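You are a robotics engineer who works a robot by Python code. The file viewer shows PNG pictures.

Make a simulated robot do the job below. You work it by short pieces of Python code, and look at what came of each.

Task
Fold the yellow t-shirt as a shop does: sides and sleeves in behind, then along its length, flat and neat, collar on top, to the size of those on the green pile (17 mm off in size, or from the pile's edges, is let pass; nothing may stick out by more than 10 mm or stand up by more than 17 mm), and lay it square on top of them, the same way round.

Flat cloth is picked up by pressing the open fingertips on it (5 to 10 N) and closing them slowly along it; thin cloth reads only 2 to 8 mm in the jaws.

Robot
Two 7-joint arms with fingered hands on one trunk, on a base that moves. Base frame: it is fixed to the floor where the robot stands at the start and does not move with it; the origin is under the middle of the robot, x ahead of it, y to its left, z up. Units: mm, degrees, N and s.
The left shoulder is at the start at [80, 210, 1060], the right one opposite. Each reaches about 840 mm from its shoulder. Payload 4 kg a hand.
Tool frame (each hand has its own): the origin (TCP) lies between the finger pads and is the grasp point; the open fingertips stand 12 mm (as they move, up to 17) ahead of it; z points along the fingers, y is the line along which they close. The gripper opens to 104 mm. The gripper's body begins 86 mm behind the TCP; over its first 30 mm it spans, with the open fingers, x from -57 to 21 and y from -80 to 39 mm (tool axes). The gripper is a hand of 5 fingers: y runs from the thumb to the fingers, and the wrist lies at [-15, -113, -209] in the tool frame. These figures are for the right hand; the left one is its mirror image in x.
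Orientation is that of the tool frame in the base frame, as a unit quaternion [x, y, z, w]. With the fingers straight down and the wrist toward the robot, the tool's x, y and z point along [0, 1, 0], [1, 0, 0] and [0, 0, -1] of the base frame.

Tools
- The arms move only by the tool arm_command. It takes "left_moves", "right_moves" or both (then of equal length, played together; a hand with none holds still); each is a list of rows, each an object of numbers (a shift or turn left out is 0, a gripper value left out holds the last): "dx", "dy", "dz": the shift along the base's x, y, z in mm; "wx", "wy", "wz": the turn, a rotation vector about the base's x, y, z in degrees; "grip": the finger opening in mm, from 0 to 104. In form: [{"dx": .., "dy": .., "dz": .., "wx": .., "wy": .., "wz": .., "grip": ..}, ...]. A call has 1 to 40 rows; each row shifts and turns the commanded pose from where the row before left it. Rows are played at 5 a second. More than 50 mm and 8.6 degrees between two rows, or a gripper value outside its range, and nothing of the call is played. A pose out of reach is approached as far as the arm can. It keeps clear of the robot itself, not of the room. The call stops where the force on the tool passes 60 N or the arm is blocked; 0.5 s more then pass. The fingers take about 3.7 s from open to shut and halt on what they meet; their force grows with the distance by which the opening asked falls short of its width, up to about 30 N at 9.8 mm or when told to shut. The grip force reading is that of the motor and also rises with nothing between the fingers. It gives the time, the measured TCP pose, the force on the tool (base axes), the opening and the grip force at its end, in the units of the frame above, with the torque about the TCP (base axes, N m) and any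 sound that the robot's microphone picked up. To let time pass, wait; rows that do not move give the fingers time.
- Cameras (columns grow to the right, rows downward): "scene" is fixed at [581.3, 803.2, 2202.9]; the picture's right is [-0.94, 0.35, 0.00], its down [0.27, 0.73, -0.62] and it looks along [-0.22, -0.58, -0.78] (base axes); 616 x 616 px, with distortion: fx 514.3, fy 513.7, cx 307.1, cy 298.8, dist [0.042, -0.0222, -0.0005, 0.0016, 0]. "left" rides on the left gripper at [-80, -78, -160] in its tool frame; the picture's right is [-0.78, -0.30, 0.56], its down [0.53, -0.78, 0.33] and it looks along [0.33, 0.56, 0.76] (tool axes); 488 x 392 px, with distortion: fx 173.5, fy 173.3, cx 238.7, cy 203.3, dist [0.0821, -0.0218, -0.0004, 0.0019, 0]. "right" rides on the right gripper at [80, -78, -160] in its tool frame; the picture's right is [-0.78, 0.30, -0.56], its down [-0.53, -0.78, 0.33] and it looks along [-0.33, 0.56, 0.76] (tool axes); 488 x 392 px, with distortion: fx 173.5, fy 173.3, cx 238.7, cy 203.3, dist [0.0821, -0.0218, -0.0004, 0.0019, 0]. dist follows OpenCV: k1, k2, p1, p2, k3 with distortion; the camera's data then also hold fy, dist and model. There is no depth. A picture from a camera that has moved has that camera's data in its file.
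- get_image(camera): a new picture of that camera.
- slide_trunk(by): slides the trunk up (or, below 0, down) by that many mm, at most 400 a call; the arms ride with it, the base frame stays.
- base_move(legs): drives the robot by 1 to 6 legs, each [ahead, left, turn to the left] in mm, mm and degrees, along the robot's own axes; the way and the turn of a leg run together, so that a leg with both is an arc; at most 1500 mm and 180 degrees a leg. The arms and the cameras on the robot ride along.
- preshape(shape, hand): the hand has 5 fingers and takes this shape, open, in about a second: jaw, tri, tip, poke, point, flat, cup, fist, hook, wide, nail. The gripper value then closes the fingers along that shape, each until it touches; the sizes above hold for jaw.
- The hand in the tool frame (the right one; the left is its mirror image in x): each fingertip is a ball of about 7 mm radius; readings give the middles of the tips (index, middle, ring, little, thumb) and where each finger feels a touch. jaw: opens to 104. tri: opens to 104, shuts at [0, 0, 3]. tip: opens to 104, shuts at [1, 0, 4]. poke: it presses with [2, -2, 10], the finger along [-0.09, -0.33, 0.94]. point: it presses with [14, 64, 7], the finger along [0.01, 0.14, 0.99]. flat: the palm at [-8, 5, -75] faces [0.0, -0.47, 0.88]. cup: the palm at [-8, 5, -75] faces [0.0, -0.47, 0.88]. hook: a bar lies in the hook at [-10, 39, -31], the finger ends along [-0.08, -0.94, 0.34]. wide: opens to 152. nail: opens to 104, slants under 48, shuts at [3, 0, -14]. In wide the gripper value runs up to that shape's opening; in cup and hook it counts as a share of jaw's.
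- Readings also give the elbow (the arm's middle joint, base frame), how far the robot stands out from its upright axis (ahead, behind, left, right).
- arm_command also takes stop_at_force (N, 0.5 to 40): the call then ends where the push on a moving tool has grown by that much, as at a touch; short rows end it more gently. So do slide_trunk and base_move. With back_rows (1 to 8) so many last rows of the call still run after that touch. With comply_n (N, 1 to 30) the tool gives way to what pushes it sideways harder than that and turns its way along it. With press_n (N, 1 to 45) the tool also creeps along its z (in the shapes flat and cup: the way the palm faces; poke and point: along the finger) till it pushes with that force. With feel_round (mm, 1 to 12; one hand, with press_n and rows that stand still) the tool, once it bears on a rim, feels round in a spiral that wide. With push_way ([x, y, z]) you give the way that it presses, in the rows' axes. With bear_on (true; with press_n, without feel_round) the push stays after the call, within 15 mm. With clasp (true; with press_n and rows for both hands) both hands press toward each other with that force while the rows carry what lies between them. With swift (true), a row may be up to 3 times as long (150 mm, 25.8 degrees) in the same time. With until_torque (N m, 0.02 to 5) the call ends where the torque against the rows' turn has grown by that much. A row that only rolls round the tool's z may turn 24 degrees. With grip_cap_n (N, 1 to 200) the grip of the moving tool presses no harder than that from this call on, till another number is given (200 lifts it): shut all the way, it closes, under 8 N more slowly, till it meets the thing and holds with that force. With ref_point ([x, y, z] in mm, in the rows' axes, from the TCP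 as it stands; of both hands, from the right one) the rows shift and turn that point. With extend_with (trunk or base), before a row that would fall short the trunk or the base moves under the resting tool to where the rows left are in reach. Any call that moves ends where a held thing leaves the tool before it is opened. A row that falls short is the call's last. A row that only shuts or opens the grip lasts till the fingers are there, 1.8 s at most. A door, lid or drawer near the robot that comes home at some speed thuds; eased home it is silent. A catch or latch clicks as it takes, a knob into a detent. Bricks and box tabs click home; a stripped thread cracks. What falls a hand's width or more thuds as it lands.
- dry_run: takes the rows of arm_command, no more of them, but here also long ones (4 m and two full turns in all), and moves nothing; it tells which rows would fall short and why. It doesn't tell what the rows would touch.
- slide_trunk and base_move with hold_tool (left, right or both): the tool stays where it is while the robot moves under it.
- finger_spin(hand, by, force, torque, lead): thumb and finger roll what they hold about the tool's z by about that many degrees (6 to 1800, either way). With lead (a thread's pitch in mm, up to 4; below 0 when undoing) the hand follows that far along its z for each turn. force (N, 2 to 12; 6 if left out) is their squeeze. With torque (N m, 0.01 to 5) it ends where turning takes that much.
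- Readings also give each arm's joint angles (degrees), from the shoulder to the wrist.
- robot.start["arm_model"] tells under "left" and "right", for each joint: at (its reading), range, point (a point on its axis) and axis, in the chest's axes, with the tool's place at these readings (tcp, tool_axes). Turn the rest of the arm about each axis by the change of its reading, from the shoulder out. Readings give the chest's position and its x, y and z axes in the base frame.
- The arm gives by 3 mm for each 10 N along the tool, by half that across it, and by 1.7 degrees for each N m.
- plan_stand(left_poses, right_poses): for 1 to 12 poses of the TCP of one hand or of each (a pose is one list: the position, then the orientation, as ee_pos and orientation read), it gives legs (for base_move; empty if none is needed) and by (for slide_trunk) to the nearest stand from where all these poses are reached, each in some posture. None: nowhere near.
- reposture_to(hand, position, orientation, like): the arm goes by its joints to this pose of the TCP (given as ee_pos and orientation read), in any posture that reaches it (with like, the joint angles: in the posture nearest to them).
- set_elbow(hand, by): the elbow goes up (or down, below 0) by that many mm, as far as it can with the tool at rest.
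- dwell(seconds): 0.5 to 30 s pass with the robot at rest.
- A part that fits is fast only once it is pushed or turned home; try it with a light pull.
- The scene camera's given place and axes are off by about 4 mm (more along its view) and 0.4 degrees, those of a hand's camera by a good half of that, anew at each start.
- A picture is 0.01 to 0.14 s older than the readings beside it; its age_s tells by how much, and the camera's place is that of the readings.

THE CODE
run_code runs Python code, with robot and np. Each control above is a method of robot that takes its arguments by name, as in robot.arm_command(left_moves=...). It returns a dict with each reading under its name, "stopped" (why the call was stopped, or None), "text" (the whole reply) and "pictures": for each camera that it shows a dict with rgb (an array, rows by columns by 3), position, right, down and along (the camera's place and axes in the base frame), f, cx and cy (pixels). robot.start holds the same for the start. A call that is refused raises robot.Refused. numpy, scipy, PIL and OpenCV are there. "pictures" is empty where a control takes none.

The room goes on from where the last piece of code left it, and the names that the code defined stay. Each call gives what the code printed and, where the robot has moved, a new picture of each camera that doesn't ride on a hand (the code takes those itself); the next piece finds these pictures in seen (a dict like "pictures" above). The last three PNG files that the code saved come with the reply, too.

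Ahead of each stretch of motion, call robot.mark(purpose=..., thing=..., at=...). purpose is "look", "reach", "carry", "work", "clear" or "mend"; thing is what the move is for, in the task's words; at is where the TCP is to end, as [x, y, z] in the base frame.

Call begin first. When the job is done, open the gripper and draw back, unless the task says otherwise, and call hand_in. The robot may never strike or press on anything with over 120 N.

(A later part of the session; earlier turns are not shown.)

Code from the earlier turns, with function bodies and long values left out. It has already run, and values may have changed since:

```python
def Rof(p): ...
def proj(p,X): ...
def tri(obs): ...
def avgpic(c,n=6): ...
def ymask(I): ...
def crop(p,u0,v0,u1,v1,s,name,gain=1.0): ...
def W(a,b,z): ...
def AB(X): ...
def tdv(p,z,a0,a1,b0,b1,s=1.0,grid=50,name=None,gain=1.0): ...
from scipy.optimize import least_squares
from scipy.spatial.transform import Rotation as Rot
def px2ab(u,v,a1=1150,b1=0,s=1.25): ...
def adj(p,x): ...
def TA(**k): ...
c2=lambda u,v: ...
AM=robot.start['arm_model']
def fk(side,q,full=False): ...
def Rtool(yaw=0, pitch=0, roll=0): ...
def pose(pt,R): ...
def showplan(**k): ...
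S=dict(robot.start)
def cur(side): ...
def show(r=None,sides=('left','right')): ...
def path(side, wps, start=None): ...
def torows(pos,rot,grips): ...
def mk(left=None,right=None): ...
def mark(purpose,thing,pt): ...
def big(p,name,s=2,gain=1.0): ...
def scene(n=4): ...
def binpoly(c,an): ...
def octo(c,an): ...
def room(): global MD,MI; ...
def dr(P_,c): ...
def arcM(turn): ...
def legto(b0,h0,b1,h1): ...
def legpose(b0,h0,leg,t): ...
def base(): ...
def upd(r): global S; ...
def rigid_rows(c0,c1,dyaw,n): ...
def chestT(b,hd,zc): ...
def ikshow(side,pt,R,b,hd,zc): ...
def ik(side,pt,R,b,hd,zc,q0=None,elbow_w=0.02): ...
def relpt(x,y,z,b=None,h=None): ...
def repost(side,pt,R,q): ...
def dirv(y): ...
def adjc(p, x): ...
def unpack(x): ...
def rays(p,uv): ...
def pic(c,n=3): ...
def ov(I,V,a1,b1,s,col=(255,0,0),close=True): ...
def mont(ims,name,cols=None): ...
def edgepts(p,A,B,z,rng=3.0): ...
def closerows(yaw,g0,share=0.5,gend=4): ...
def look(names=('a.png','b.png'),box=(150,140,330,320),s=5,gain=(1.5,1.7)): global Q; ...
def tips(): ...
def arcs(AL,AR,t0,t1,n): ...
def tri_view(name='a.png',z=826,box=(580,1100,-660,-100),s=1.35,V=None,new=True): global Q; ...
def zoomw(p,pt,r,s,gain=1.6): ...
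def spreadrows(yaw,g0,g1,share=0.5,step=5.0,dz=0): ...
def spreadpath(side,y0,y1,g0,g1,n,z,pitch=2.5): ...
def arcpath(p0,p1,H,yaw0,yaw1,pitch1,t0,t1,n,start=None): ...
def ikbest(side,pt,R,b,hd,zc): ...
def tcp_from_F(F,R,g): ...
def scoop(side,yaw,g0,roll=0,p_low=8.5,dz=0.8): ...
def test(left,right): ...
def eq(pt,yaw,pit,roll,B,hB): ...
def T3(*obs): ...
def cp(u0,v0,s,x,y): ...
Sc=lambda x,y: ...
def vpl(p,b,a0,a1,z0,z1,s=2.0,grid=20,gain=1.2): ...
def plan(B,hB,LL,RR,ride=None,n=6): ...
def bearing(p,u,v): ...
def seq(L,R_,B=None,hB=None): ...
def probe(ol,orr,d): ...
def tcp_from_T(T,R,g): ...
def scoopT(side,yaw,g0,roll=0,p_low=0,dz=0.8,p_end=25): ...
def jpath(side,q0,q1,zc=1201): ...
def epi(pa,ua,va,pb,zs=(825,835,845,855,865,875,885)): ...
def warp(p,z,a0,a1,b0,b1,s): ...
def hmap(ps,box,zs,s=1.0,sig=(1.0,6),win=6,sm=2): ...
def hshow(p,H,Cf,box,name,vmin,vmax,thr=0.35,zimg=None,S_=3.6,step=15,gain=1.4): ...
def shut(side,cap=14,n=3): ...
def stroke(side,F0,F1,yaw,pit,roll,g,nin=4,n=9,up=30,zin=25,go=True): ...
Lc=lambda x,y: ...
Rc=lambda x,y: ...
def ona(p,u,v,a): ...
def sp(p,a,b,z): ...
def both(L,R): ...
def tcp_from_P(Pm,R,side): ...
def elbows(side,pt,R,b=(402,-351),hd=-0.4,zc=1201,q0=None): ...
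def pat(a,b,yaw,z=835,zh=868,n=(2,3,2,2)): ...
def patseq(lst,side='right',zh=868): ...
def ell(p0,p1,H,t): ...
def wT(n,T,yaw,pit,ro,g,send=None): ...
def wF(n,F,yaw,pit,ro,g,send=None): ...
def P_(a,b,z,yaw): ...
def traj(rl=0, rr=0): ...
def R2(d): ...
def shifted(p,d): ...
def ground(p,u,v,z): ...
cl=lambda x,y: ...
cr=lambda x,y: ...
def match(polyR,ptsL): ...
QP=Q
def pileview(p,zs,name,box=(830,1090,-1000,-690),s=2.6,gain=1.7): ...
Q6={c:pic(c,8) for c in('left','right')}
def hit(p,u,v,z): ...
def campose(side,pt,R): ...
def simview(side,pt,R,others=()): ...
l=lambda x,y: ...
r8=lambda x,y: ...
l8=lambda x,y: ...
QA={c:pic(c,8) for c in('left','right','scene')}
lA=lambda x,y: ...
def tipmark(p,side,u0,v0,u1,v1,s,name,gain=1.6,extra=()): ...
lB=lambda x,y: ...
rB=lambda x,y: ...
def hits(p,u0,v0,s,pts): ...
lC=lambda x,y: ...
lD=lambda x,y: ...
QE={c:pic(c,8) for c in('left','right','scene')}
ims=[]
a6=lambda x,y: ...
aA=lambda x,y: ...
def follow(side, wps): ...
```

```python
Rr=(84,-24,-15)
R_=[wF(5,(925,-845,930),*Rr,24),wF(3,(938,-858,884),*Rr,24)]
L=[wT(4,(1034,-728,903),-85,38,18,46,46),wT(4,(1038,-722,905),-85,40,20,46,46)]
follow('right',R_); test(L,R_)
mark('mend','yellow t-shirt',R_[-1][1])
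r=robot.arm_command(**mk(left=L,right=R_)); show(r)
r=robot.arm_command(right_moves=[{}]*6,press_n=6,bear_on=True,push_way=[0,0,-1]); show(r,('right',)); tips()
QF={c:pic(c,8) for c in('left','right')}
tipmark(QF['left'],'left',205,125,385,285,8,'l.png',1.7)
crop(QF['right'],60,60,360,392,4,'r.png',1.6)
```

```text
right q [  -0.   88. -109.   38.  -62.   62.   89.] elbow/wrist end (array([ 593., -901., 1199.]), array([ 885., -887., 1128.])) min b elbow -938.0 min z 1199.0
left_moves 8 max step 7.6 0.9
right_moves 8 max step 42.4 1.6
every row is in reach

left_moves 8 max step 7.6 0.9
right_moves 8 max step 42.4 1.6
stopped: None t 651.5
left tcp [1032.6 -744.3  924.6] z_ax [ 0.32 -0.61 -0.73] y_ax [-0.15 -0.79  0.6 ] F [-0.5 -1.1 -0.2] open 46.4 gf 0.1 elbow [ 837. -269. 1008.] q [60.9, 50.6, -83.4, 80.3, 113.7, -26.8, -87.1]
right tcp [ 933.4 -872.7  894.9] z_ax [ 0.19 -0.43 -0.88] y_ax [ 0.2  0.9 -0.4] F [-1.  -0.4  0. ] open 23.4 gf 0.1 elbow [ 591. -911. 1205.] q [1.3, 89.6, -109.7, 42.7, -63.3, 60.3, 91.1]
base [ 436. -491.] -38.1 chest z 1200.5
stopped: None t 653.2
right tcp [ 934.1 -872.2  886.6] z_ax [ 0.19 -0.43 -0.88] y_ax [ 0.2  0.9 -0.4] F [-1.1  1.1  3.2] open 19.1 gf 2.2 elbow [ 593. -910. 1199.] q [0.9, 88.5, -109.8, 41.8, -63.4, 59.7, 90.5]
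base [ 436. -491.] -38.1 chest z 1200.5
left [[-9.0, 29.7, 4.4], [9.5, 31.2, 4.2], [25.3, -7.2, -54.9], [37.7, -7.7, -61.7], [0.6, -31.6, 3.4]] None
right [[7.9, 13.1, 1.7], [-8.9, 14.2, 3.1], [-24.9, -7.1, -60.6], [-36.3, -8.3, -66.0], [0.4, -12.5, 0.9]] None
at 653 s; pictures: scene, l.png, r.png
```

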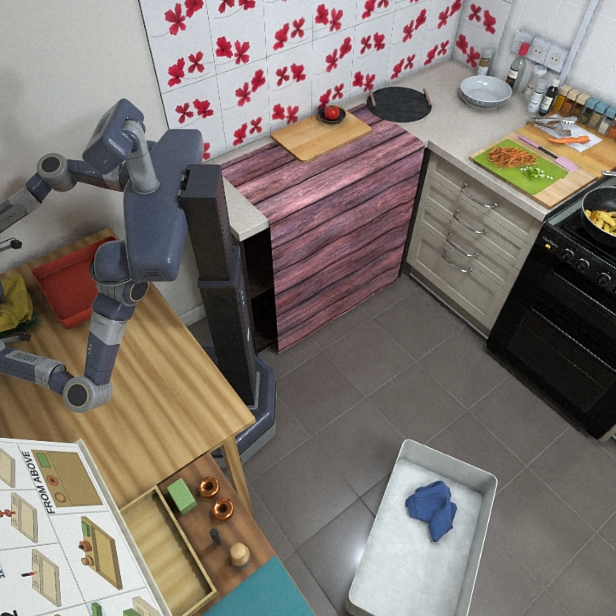

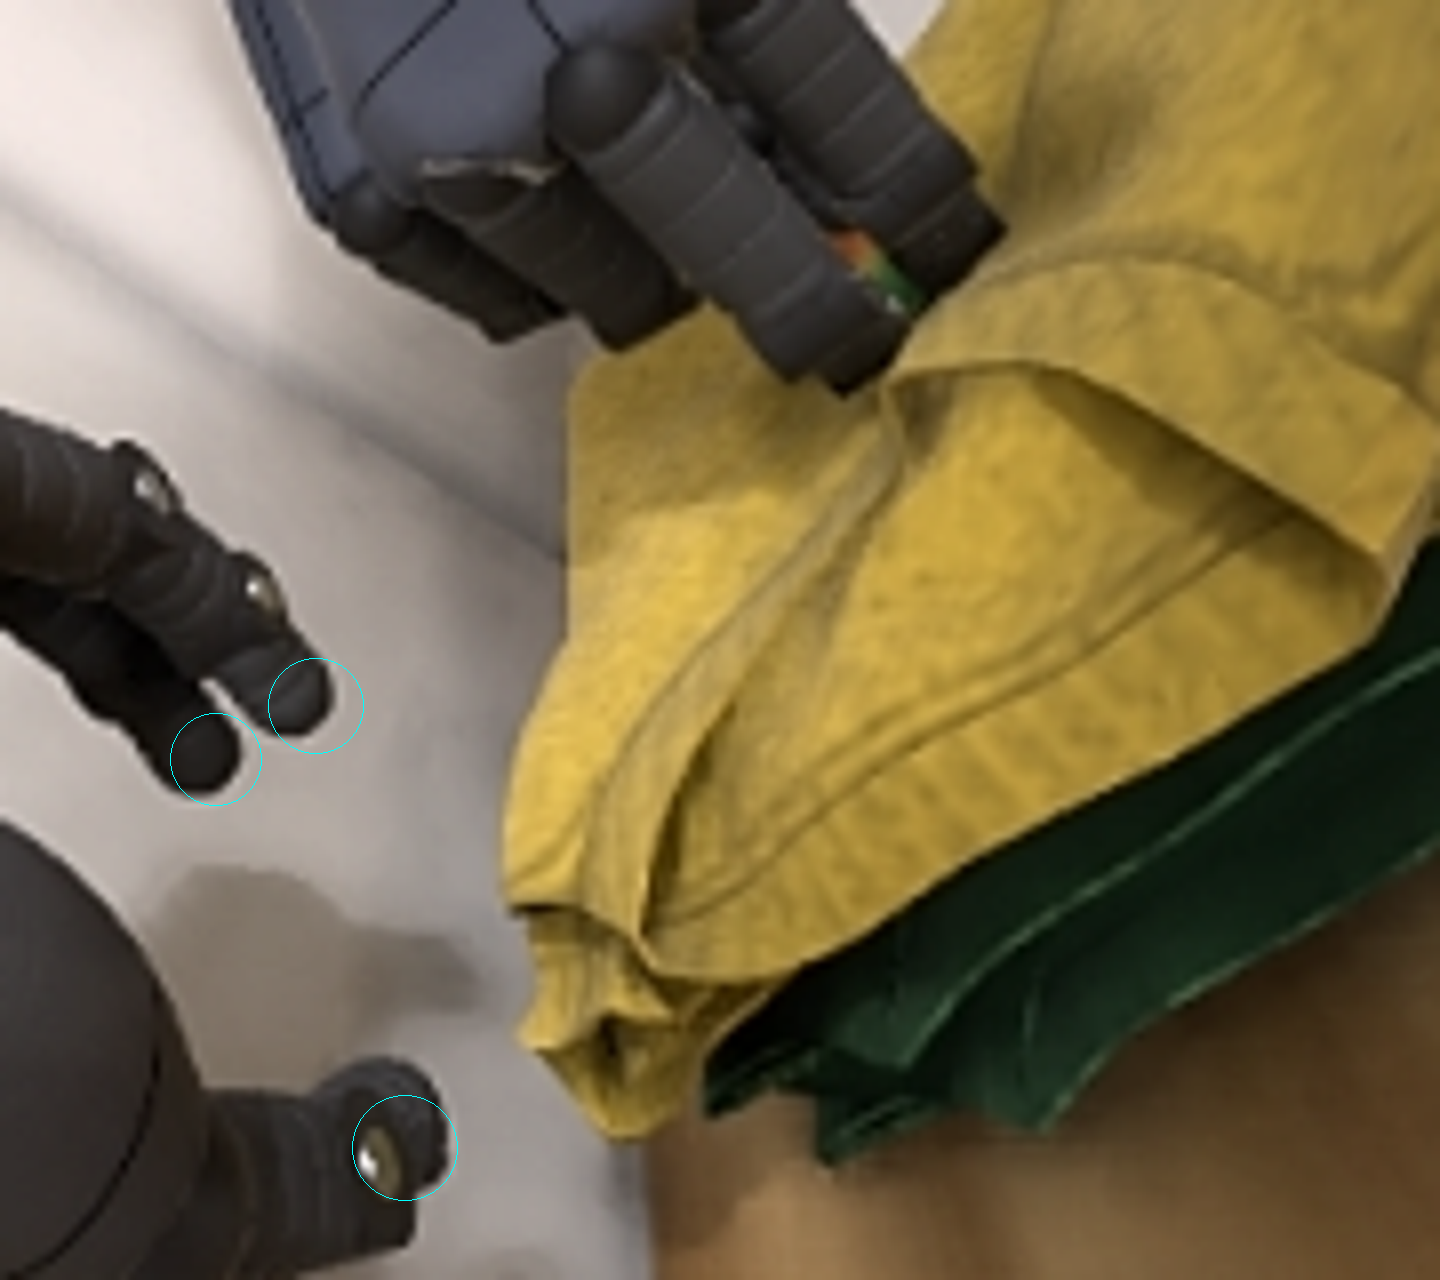

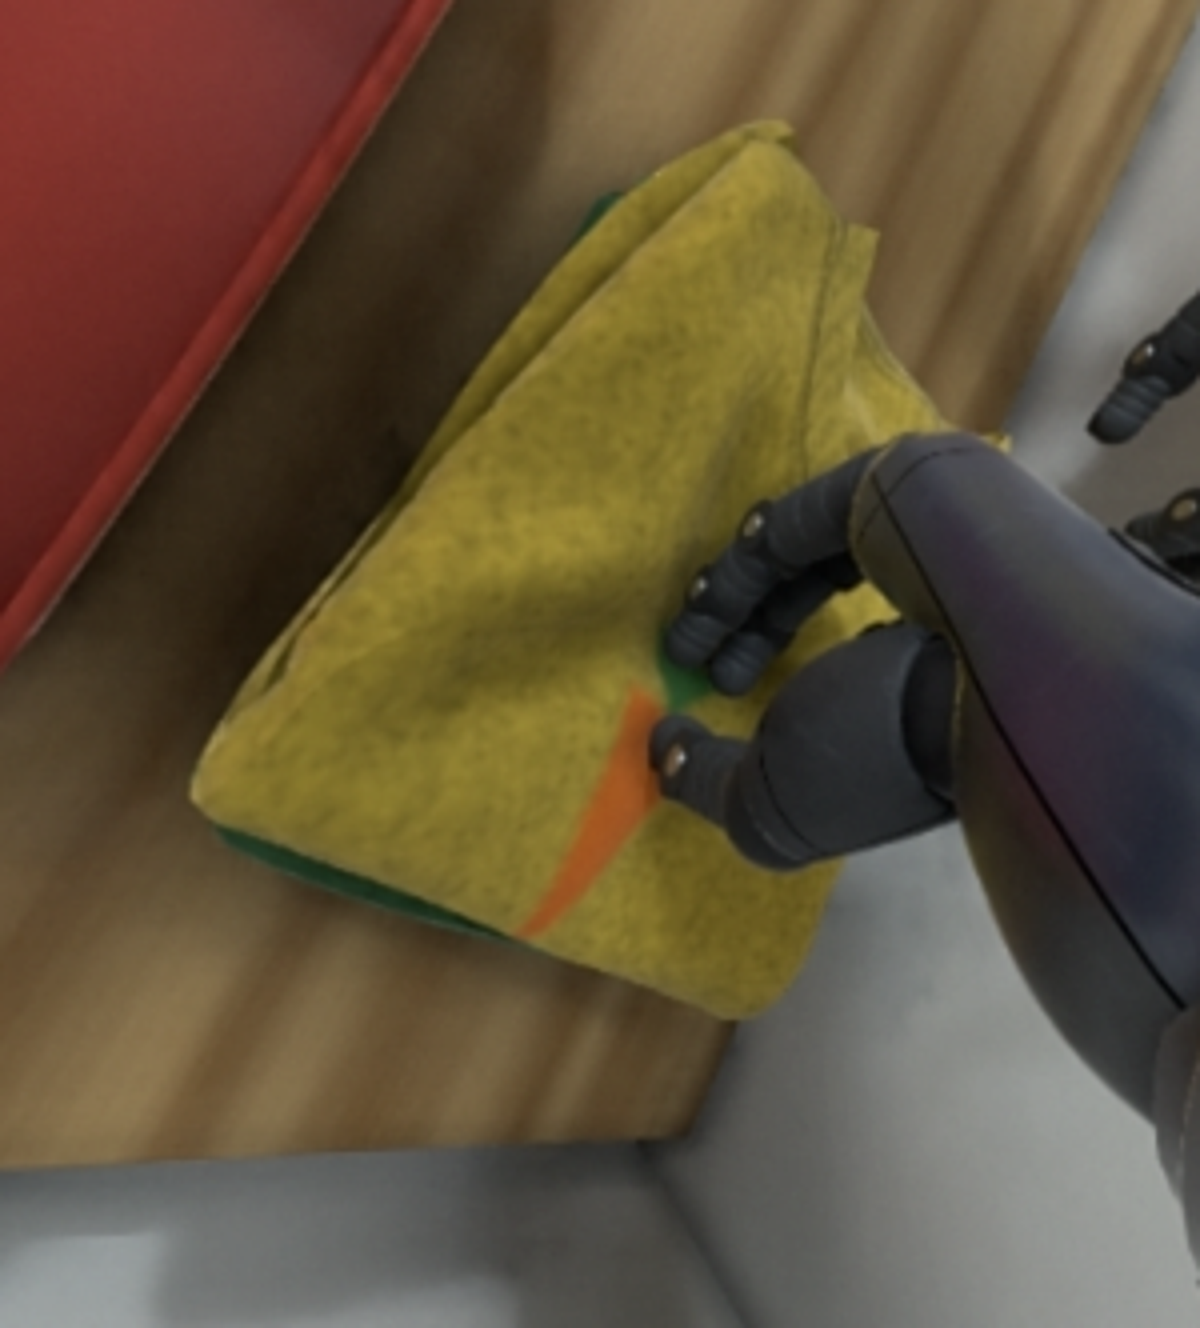

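```python
lF=lambda x,y:(QF['left'],*cp(205,125,8,x,y)); lE=lambda x,y:(QE['left'],*cp(215,100,6,x,y))
for nm,o in dict(hem=(lF(625,1138),lE(290,966)),flap=(lF(525,1042),lE(226,903)),tip=(lF(650,965),lE(285,845)),gtip=(lF(908,1065),lE(493,918)),ghem=(lF(710,1112),lE(352,944)),ghem2=(lF(828,1165),lE(432,982))).items(): print(nm,T3(*o))
for nm,(x,y) in dict(hem=(625,1138),flap=(525,1042),sh=(508,905),sh2=(580,908),tip=(650,965),flapin=(668,1018)).items():
    u,v=cp(205,125,8,x,y); print(nm,[tuple(int(k) for k in hit(QF['left'],u,v,z).round()) for z in (860,866,872,878,884,890,896)])
pileview(QF['right'],(858,884),'a.png',box=(810,1070,-990,-690),gain=1.7)
print(AB(QF['right']['position']))
```

```text
hem (array([1047., -754.,  862.]), [0.4, 0.4])
flap (array([1019., -727.,  898.]), [1.3, 1.3])
tip (array([ 969., -676.,  924.]), [0.4, 0.4])
gtip (array([ 998., -733.,  861.]), [0.1, 0.1])
ghem (array([1046., -769.,  846.]), [0.0, 0.0])
ghem2 (array([1041., -767.,  829.]), [0.4, 0.4])
hem [(1050, -758, 860), (1043, -749, 866), (1035, -740, 872), (1028, -732, 878), (1021, -723, 884), (1014, -714, 890), (1006, -705, 896)]
flap [(1076, -799, 860), (1068, -788, 866), (1059, -777, 872), (1050, -766, 878), (1042, -755, 884), (1033, -744, 890), (1024, -733, 896)]
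sh [(1084, -847, 860), (1075, -834, 866), (1066, -820, 872), (1057, -806, 878), (1048, -792, 884), (1038, -778, 890), (1029, -765, 896)]
sh2 [(1059, -822, 860), (1051, -809, 866), (1043, -797, 872), (1036, -785, 878), (1028, -772, 884), (1020, -760, 890), (1012, -748, 896)]
tip [(1041, -789, 860), (1034, -778, 866), (1027, -768, 872), (1020, -757, 878), (1014, -747, 884), (1007, -736, 890), (1000, -726, 896)]
flapin [(1038, -774, 860), (1031, -764, 866), (1025, -754, 872), (1018, -745, 878), (1011, -735, 884), (1005, -725, 890), (998, -715, 896)]
[ 814.52857412 -859.41155061 1038.11041628]
at 653 s; pictures: a.png
```

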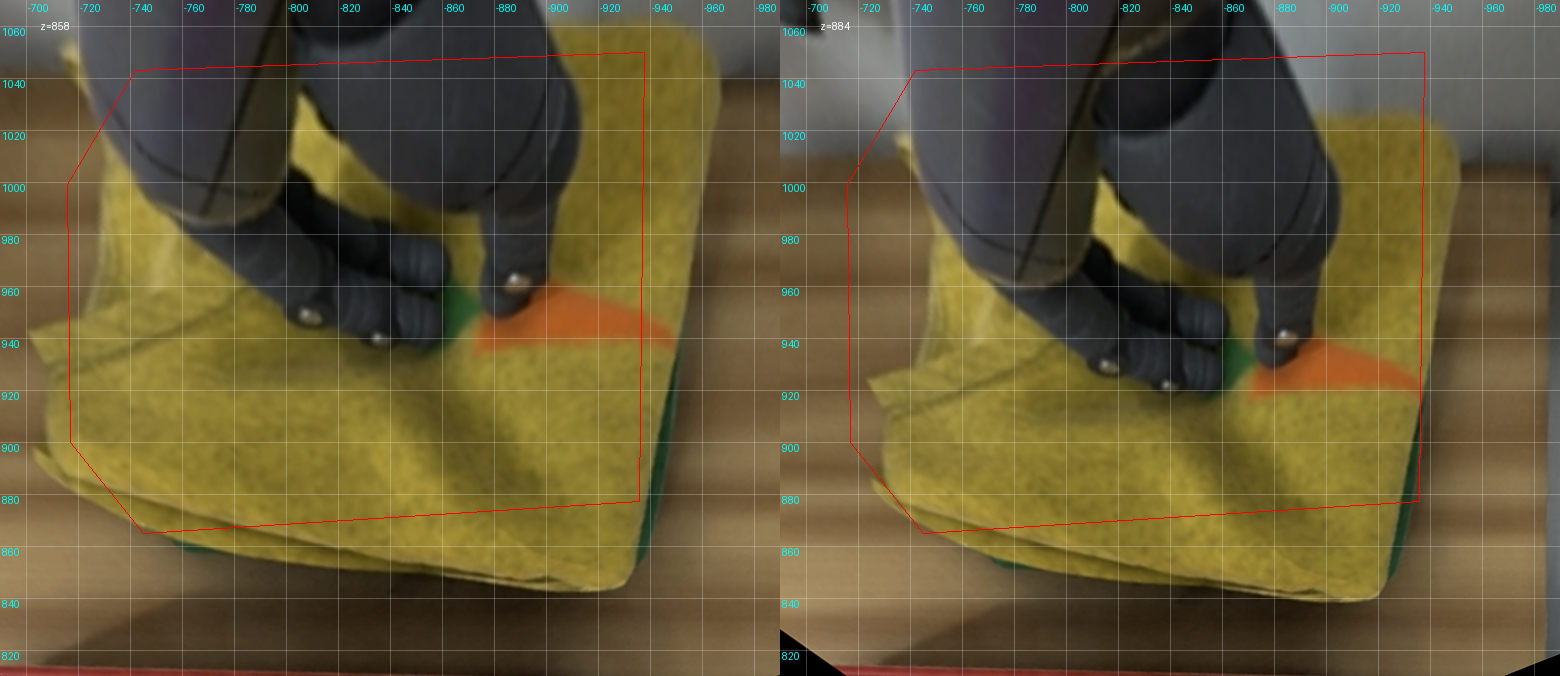

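```python
Lr=(-87,40,18)
L=[wT(2,(1038,-753,900),*Lr,46,46),wT(3,(1038,-756,874),*Lr,46,46),wT(3,(1036,-773,874),*Lr,46,46),wT(3,(1032,-790,875.5),*Lr,46,46)]
print([w[1].round() for w in L]); test(L,None)
mark('work','yellow t-shirt',L[-1][1])
r=robot.arm_command(**mk(left=L)); show(r); tips()
QG={c:pic(c,8) for c in('left','right')}
tipmark(QG['left'],'left',195,140,375,310,7,'l.png',1.7)
crop(QG['right'],60,60,360,392,4,'r.png',1.6)
```

```text
[array([1033., -775.,  920.]), array([1033., -778.,  894.]), array([1031., -795.,  894.]), array([1027., -812.,  896.])]
left_moves 11 max step 20.5 1.5
every row is in reach

left_moves 11 max step 20.5 1.5
stopped: None t 659.2
left tcp [1026.3 -812.1  896. ] z_ax [ 0.27 -0.63 -0.73] y_ax [-0.16 -0.78  0.61] F [-0.3  0.3  0.6] open 46.1 gf 0.1 elbow [ 848. -333.  996.] q [44.5, 48.0, -74.7, 66.9, 118.1, -27.4, -94.8]
right tcp [ 934.5 -871.6  885.5] z_ax [ 0.2  -0.43 -0.88] y_ax [ 0.2   0.9  -0.39] F [-1.6  1.2  6. ] open 17.3 gf 0.5 elbow [ 593. -909. 1199.] q [0.8, 88.2, -109.8, 41.7, -63.5, 59.5, 90.5]
base [ 436. -491.] -38.1 chest z 1201.1
left [[-9.0, 29.7, 4.4], [9.5, 31.2, 4.2], [25.3, -7.2, -54.9], [37.7, -7.7, -61.7], [1.4, -31.2, 3.0]] None
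right [[7.9, 13.1, 1.7], [-8.9, 14.2, 3.1], [-24.7, -7.1, -57.2], [-36.4, -7.5, -62.7], [-0.8, -15.9, 2.8]] None
at 659 s; pictures: scene, l.png, r.png
```

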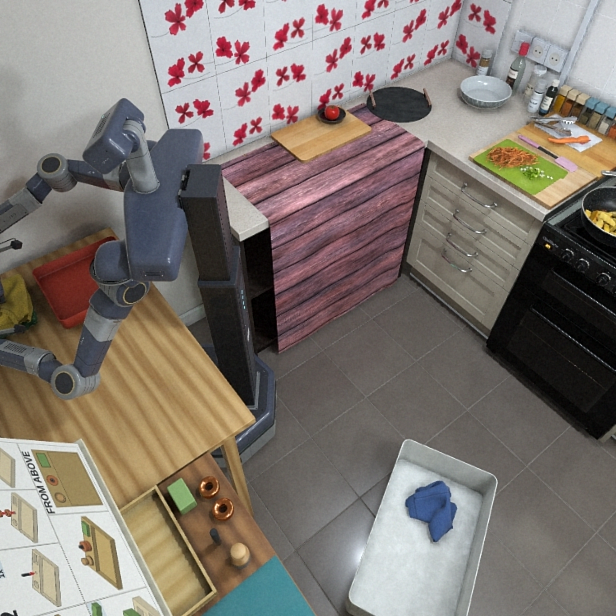

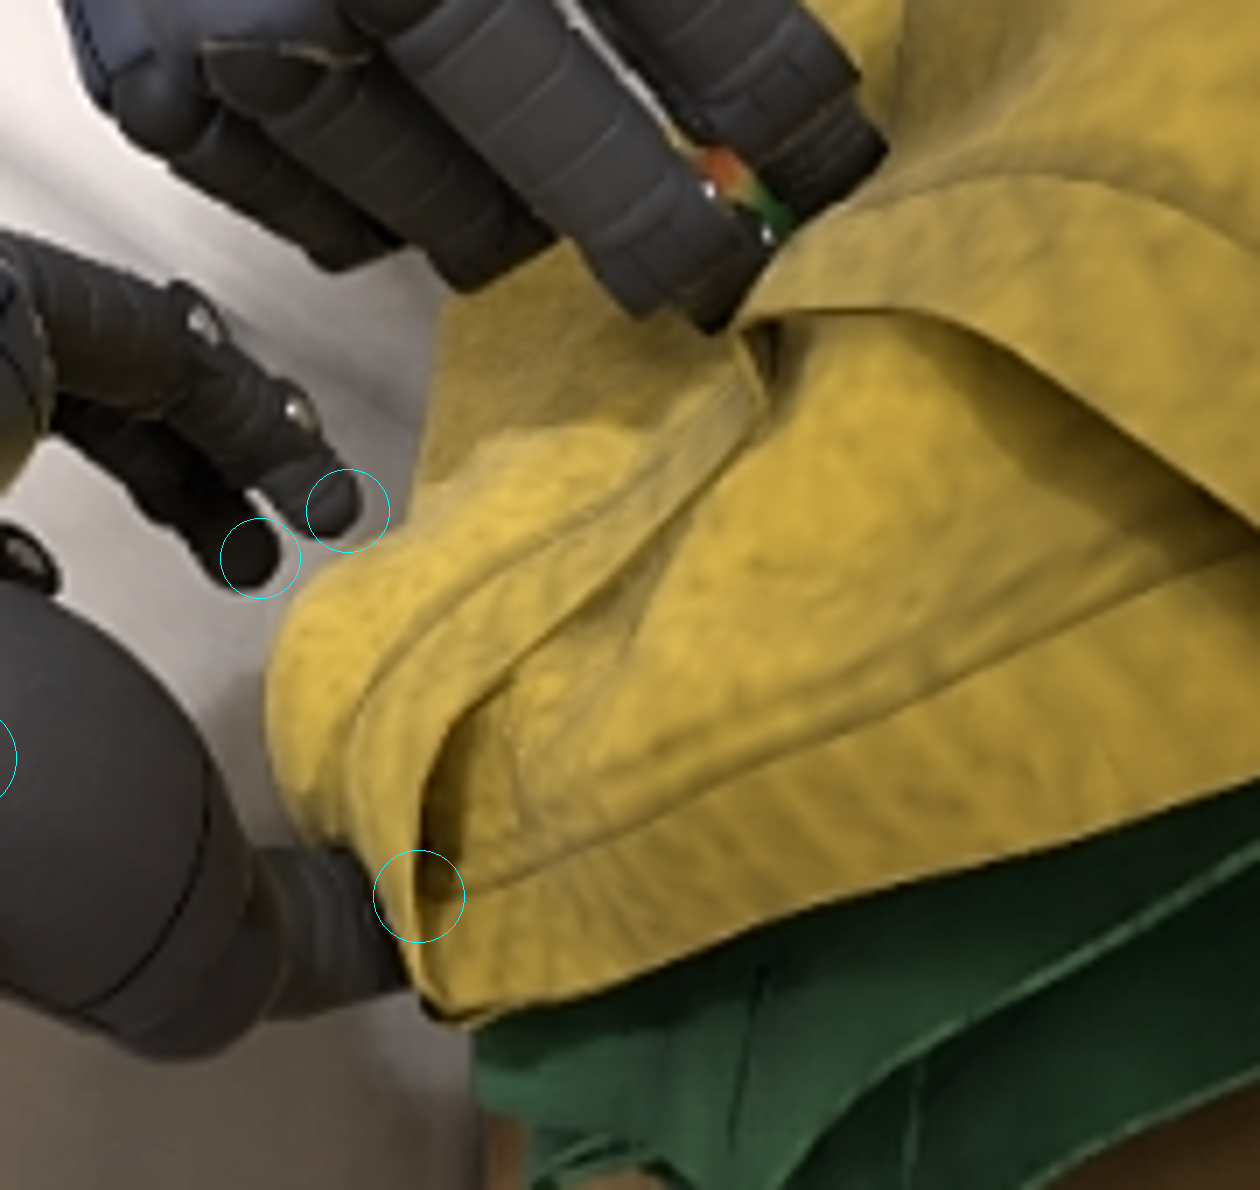

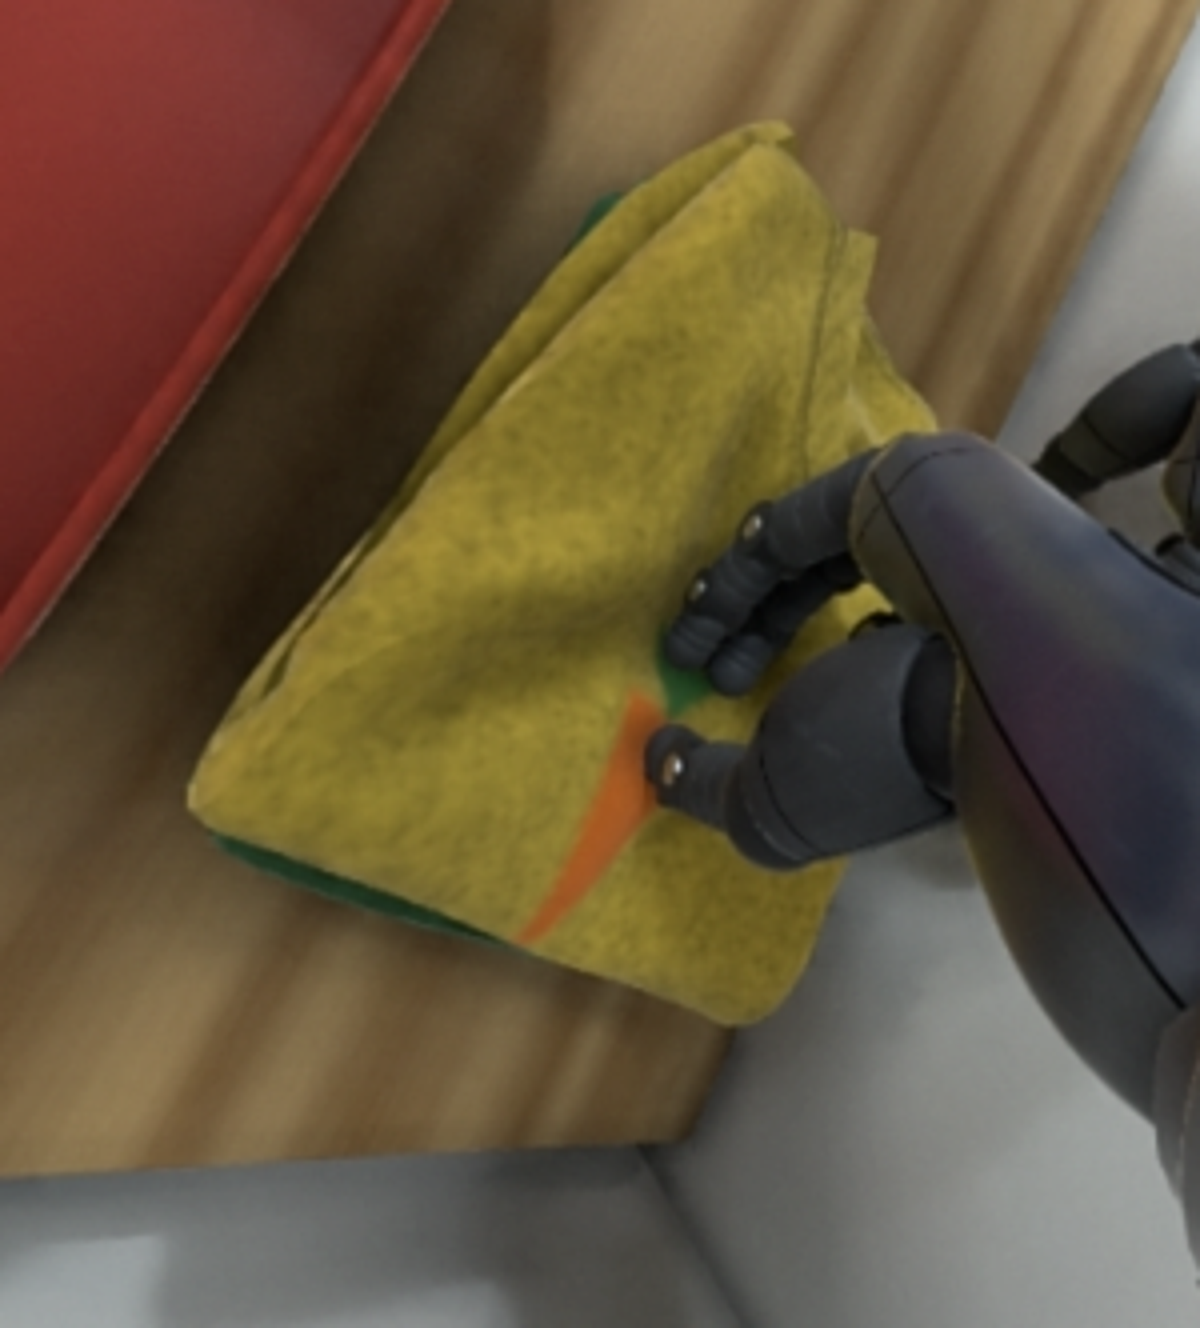

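```python
L=[wT(3,(1030,-790,892),-87,38,18,46,46),wT(2,(1030,-790,893),-87,37,18,35,35),wT(2,(1030,-790,893),-87,36,18,24,24),wT(2,(1030,-790,893),-87,36,18,13,13),wT(2,(1030,-790,893),-87,36,18,3,0)]
k=mk(left=L); k['left_moves']+=[{}]*3
r=robot.arm_command(**k,grip_cap_n=14); show(r); tips()
QG={c:pic(c,6) for c in('left',)}
tipmark(QG['left'],'left',195,140,375,310,7,'l.png',1.7)
```

```text
left_moves 11 max step 8.0 0.7
stopped: None t 662.7
left tcp [1028.7 -795.9  899.4] z_ax [ 0.28 -0.58 -0.77] y_ax [-0.13 -0.82  0.56] F [-1.  -3.2 -0.1] open 0.0 gf 14.7 elbow [ 864. -313. 1020.] q [48.7, 53.4, -83.1, 71.6, 114.6, -22.7, -84.0]
right tcp [ 934.5 -871.6  885.5] z_ax [ 0.2  -0.43 -0.88] y_ax [ 0.2   0.9  -0.39] F [-1.6  1.1  5.9] open 17.3 gf 1.0 elbow [ 593. -909. 1199.] q [0.9, 88.4, -109.8, 41.8, -63.5, 59.5, 90.5]
base [ 436. -491.] -38.1 chest z 1200.3
left [[-9.9, 1.0, 4.9], [9.3, 1.9, 4.5], [25.3, -7.2, -54.9], [37.7, -7.7, -61.7], [0.0, -5.7, 3.3]] None
right [[7.9, 13.1, 1.7], [-8.9, 14.2, 3.1], [-24.7, -7.1, -57.2], [-36.4, -7.5, -62.7], [-0.8, -15.9, 2.8]] None
at 663 s; pictures: scene, l.png
```

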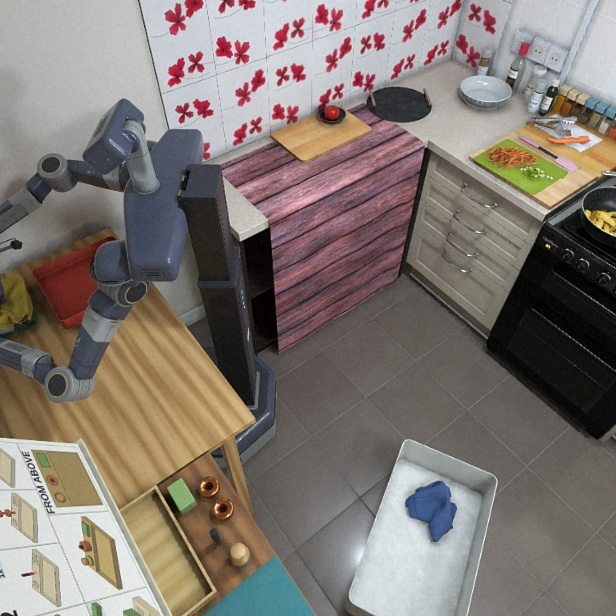

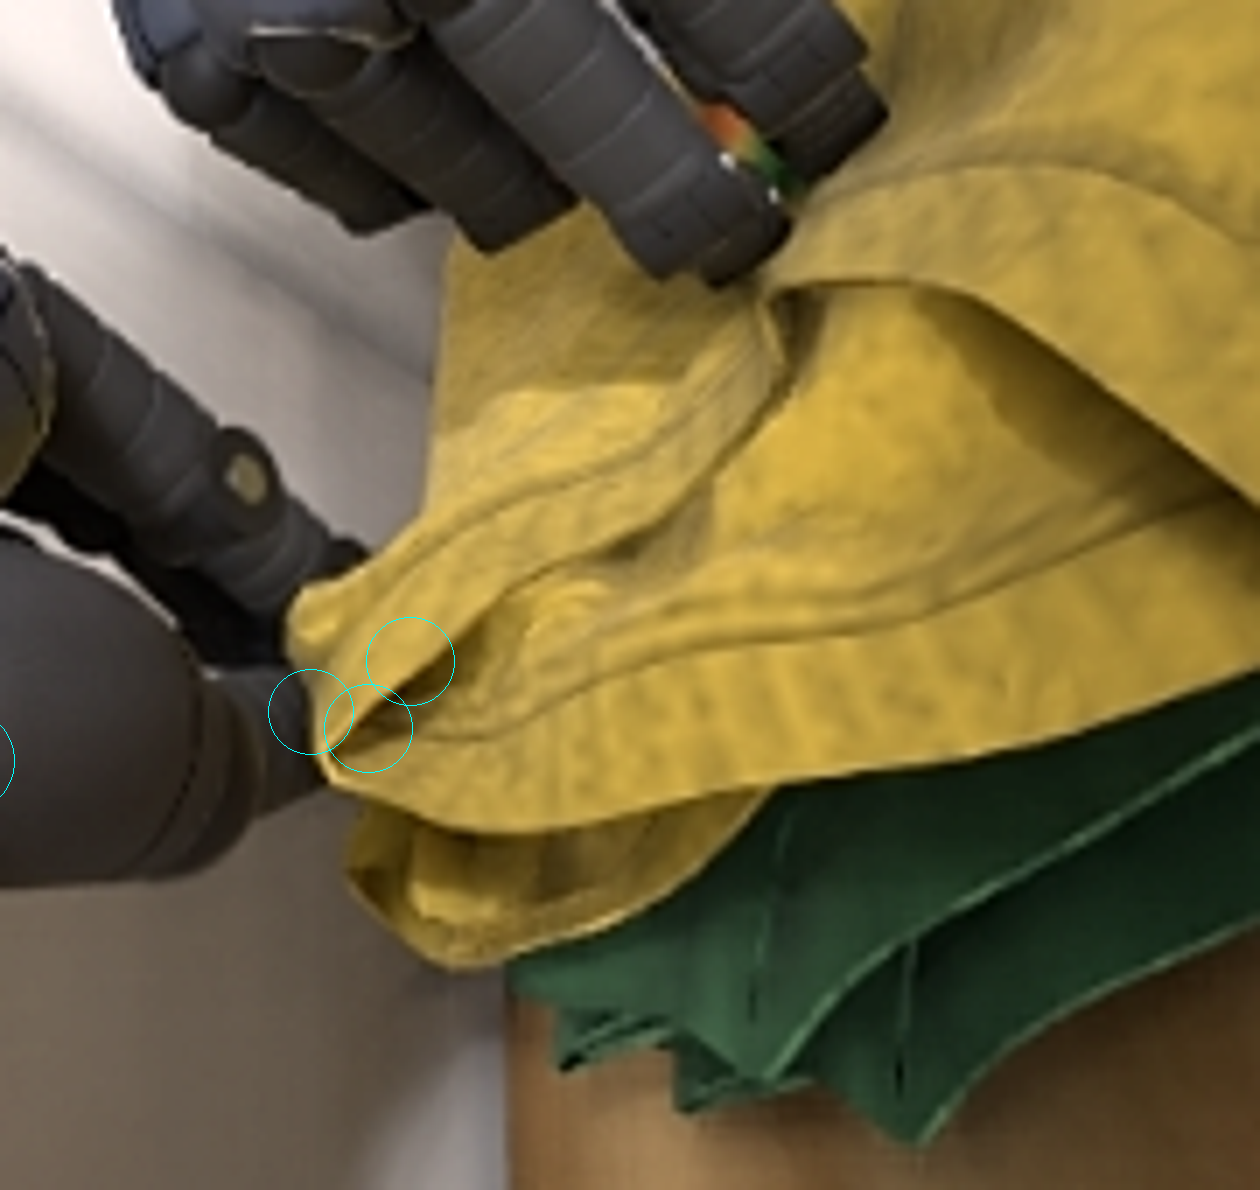

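```python
hits(QG['left'],195,140,7,dict(hem=(460,967,865),flap=(348,875,878),gtip=(765,1082,851),ghem=(565,1072,846),gsh=(510,975,859),tip=(330,765,900)))
Qp=QG
L=[(5,(1031,-778,897),Rtool(-87,36,18))]
r=robot.arm_command(**mk(left=L)); show(r); tips()
QG={c:pic(c,6) for c in('left',)}
tipmark(QG['left'],'left',195,140,375,310,7,'l.png',1.7)
```

```text
hem [1046. -775.  865.]
  flap [1059. -794.  878.]
  gtip [1006. -745.  851.]
  ghem [1046. -768.  846.]
  gsh [1041. -775.  859.]
  tip [1029. -779.  900.]
left_moves 5 max step 4.5 0.1
stopped: None t 667.4
left tcp [1031.  -777.8  897.3] z_ax [ 0.28 -0.57 -0.77] y_ax [-0.14 -0.82  0.56] F [-0.9 -2.1  0.6] open 0.0 gf 13.9 elbow [ 856. -300. 1015.] q [52.0, 52.4, -83.0, 72.9, 114.2, -25.4, -85.6]
right tcp [ 934.5 -871.6  885.4] z_ax [ 0.2  -0.43 -0.88] y_ax [ 0.2   0.9  -0.39] F [-1.8  1.1  6.1] open 17.3 gf 1.0 elbow [ 593. -909. 1198.] q [0.9, 88.3, -109.8, 41.7, -63.4, 59.5, 90.5]
base [ 436. -491.] -38.1 chest z 1200.3
left [[-9.2, -0.1, 3.5], [9.4, -0.2, 4.3], [25.5, -5.9, -65.4], [37.7, -5.7, -70.1], [0.3, -2.9, 2.1]] None
right [[7.9, 13.1, 1.7], [-8.9, 14.2, 3.1], [-24.7, -7.1, -57.2], [-36.4, -7.5, -62.7], [-0.8, -15.9, 2.8]] None
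at 667 s; pictures: scene, l.png
```

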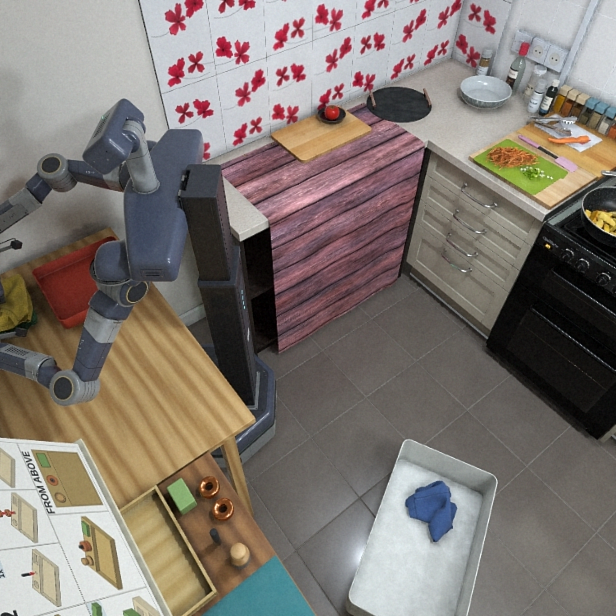

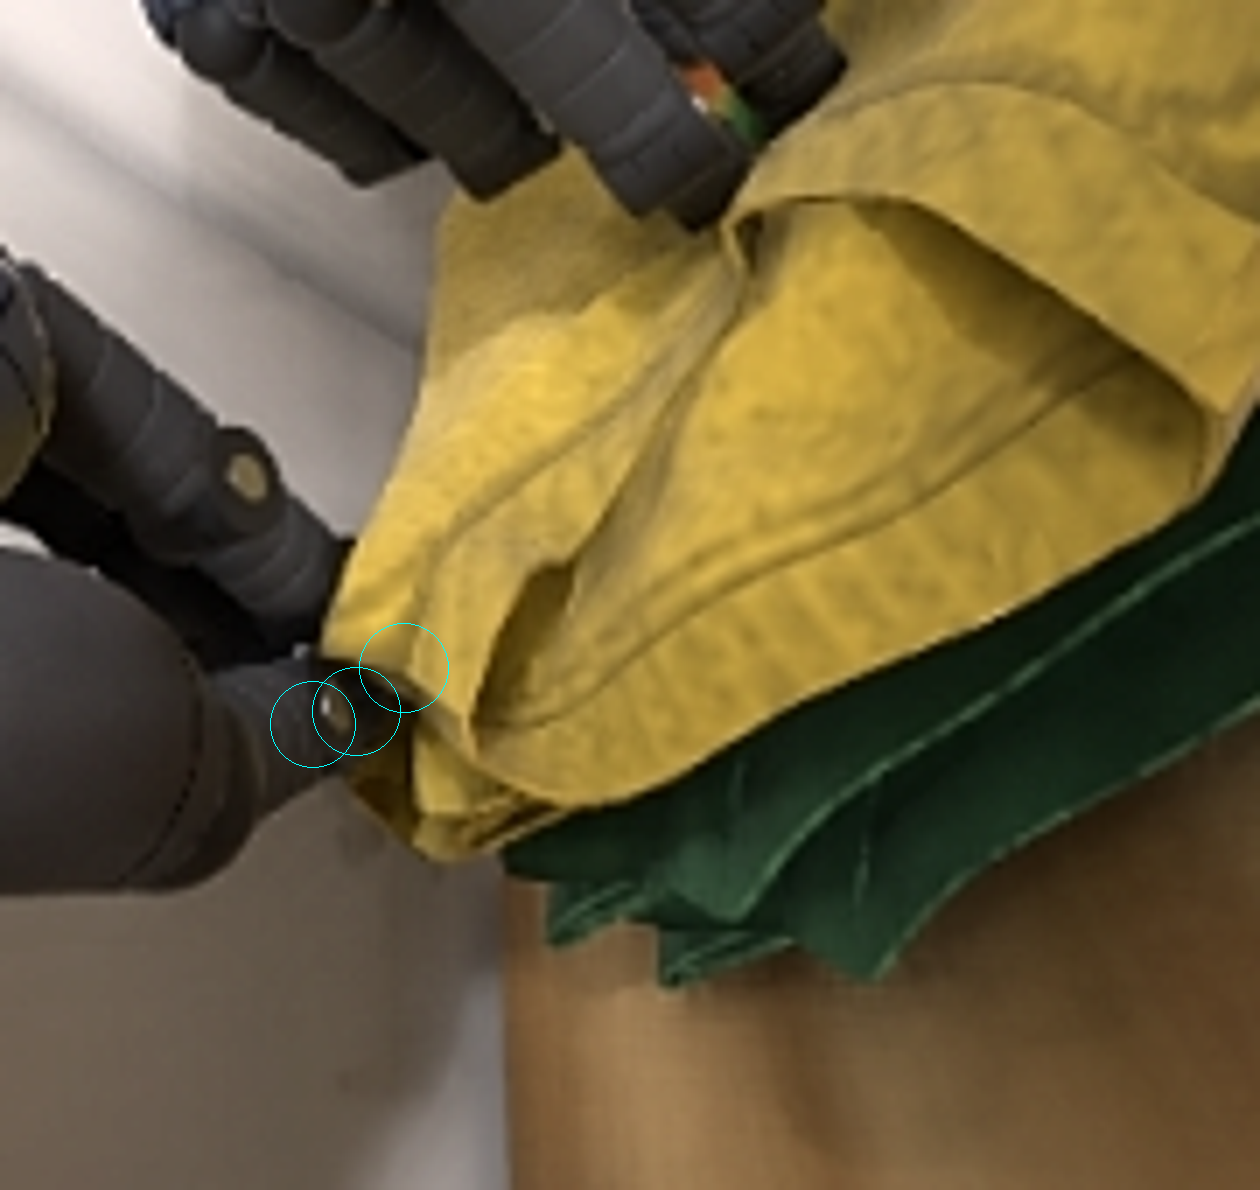

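```python
L=[(3,(1032,-752,894),Rtool(-87,34,18)),(2,(1031,-725,900),Rtool(-86,32,17)),(3,(1028,-716,940),Rtool(-85,26,15),24)]
mark('clear','yellow t-shirt',L[-1][1])
k=mk(left=L)
r=robot.arm_command(left_moves=k['left_moves'][:5]); show(r,('left',))
QH0={c:pic(c,8) for c in('left',)}
r=robot.arm_command(left_moves=k['left_moves'][5:]); show(r)
QH={c:pic(c,8) for c in('left','right')}
tipmark(QH0['left'],'left',215,150,335,270,10,'l0.png',1.7)
tipmark(QH['left'],'left',225,110,425,290,7,'l.png',1.55)
print(AB(QH0['left']['position']),AB(QH['left']['position']))
```

```text
left_moves 8 max step 18.1 2.2
stopped: None t 668.8
left tcp [1031.1 -724.9  899.3] z_ax [ 0.28 -0.51 -0.81] y_ax [-0.1  -0.85  0.51] F [-0.2 -2.2  0.2] open 0.0 gf 3.0 elbow [ 852. -255. 1036.] q [62.5, 56.7, -91.0, 80.8, 111.1, -24.7, -76.9]
base [ 436. -491.] -38.1 chest z 1200.0
stopped: None t 670.0
left tcp [1027.7 -716.2  939.7] z_ax [ 0.27 -0.42 -0.87] y_ax [-0.04 -0.9   0.43] F [-0.4 -2.1 -2.1] open 23.4 gf 0.0 elbow [ 891. -243. 1127.] q [61.4, 74.9, -100.1, 87.8, 105.7, -18.3, -50.8]
right tcp [ 934.6 -871.6  885.4] z_ax [ 0.2  -0.43 -0.88] y_ax [ 0.2   0.9  -0.39] F [-2.   1.   6.2] open 17.3 gf 1.1 elbow [ 593. -909. 1199.] q [0.8, 88.2, -109.8, 41.6, -63.5, 59.5, 90.4]
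base [ 436. -491.] -38.1 chest z 1201.0
[ 917.49621823 -586.45584131  967.02024127] [ 911.48107947 -590.43852814 1025.42205676]
at 670 s; pictures: scene, l0.png, l.png
```

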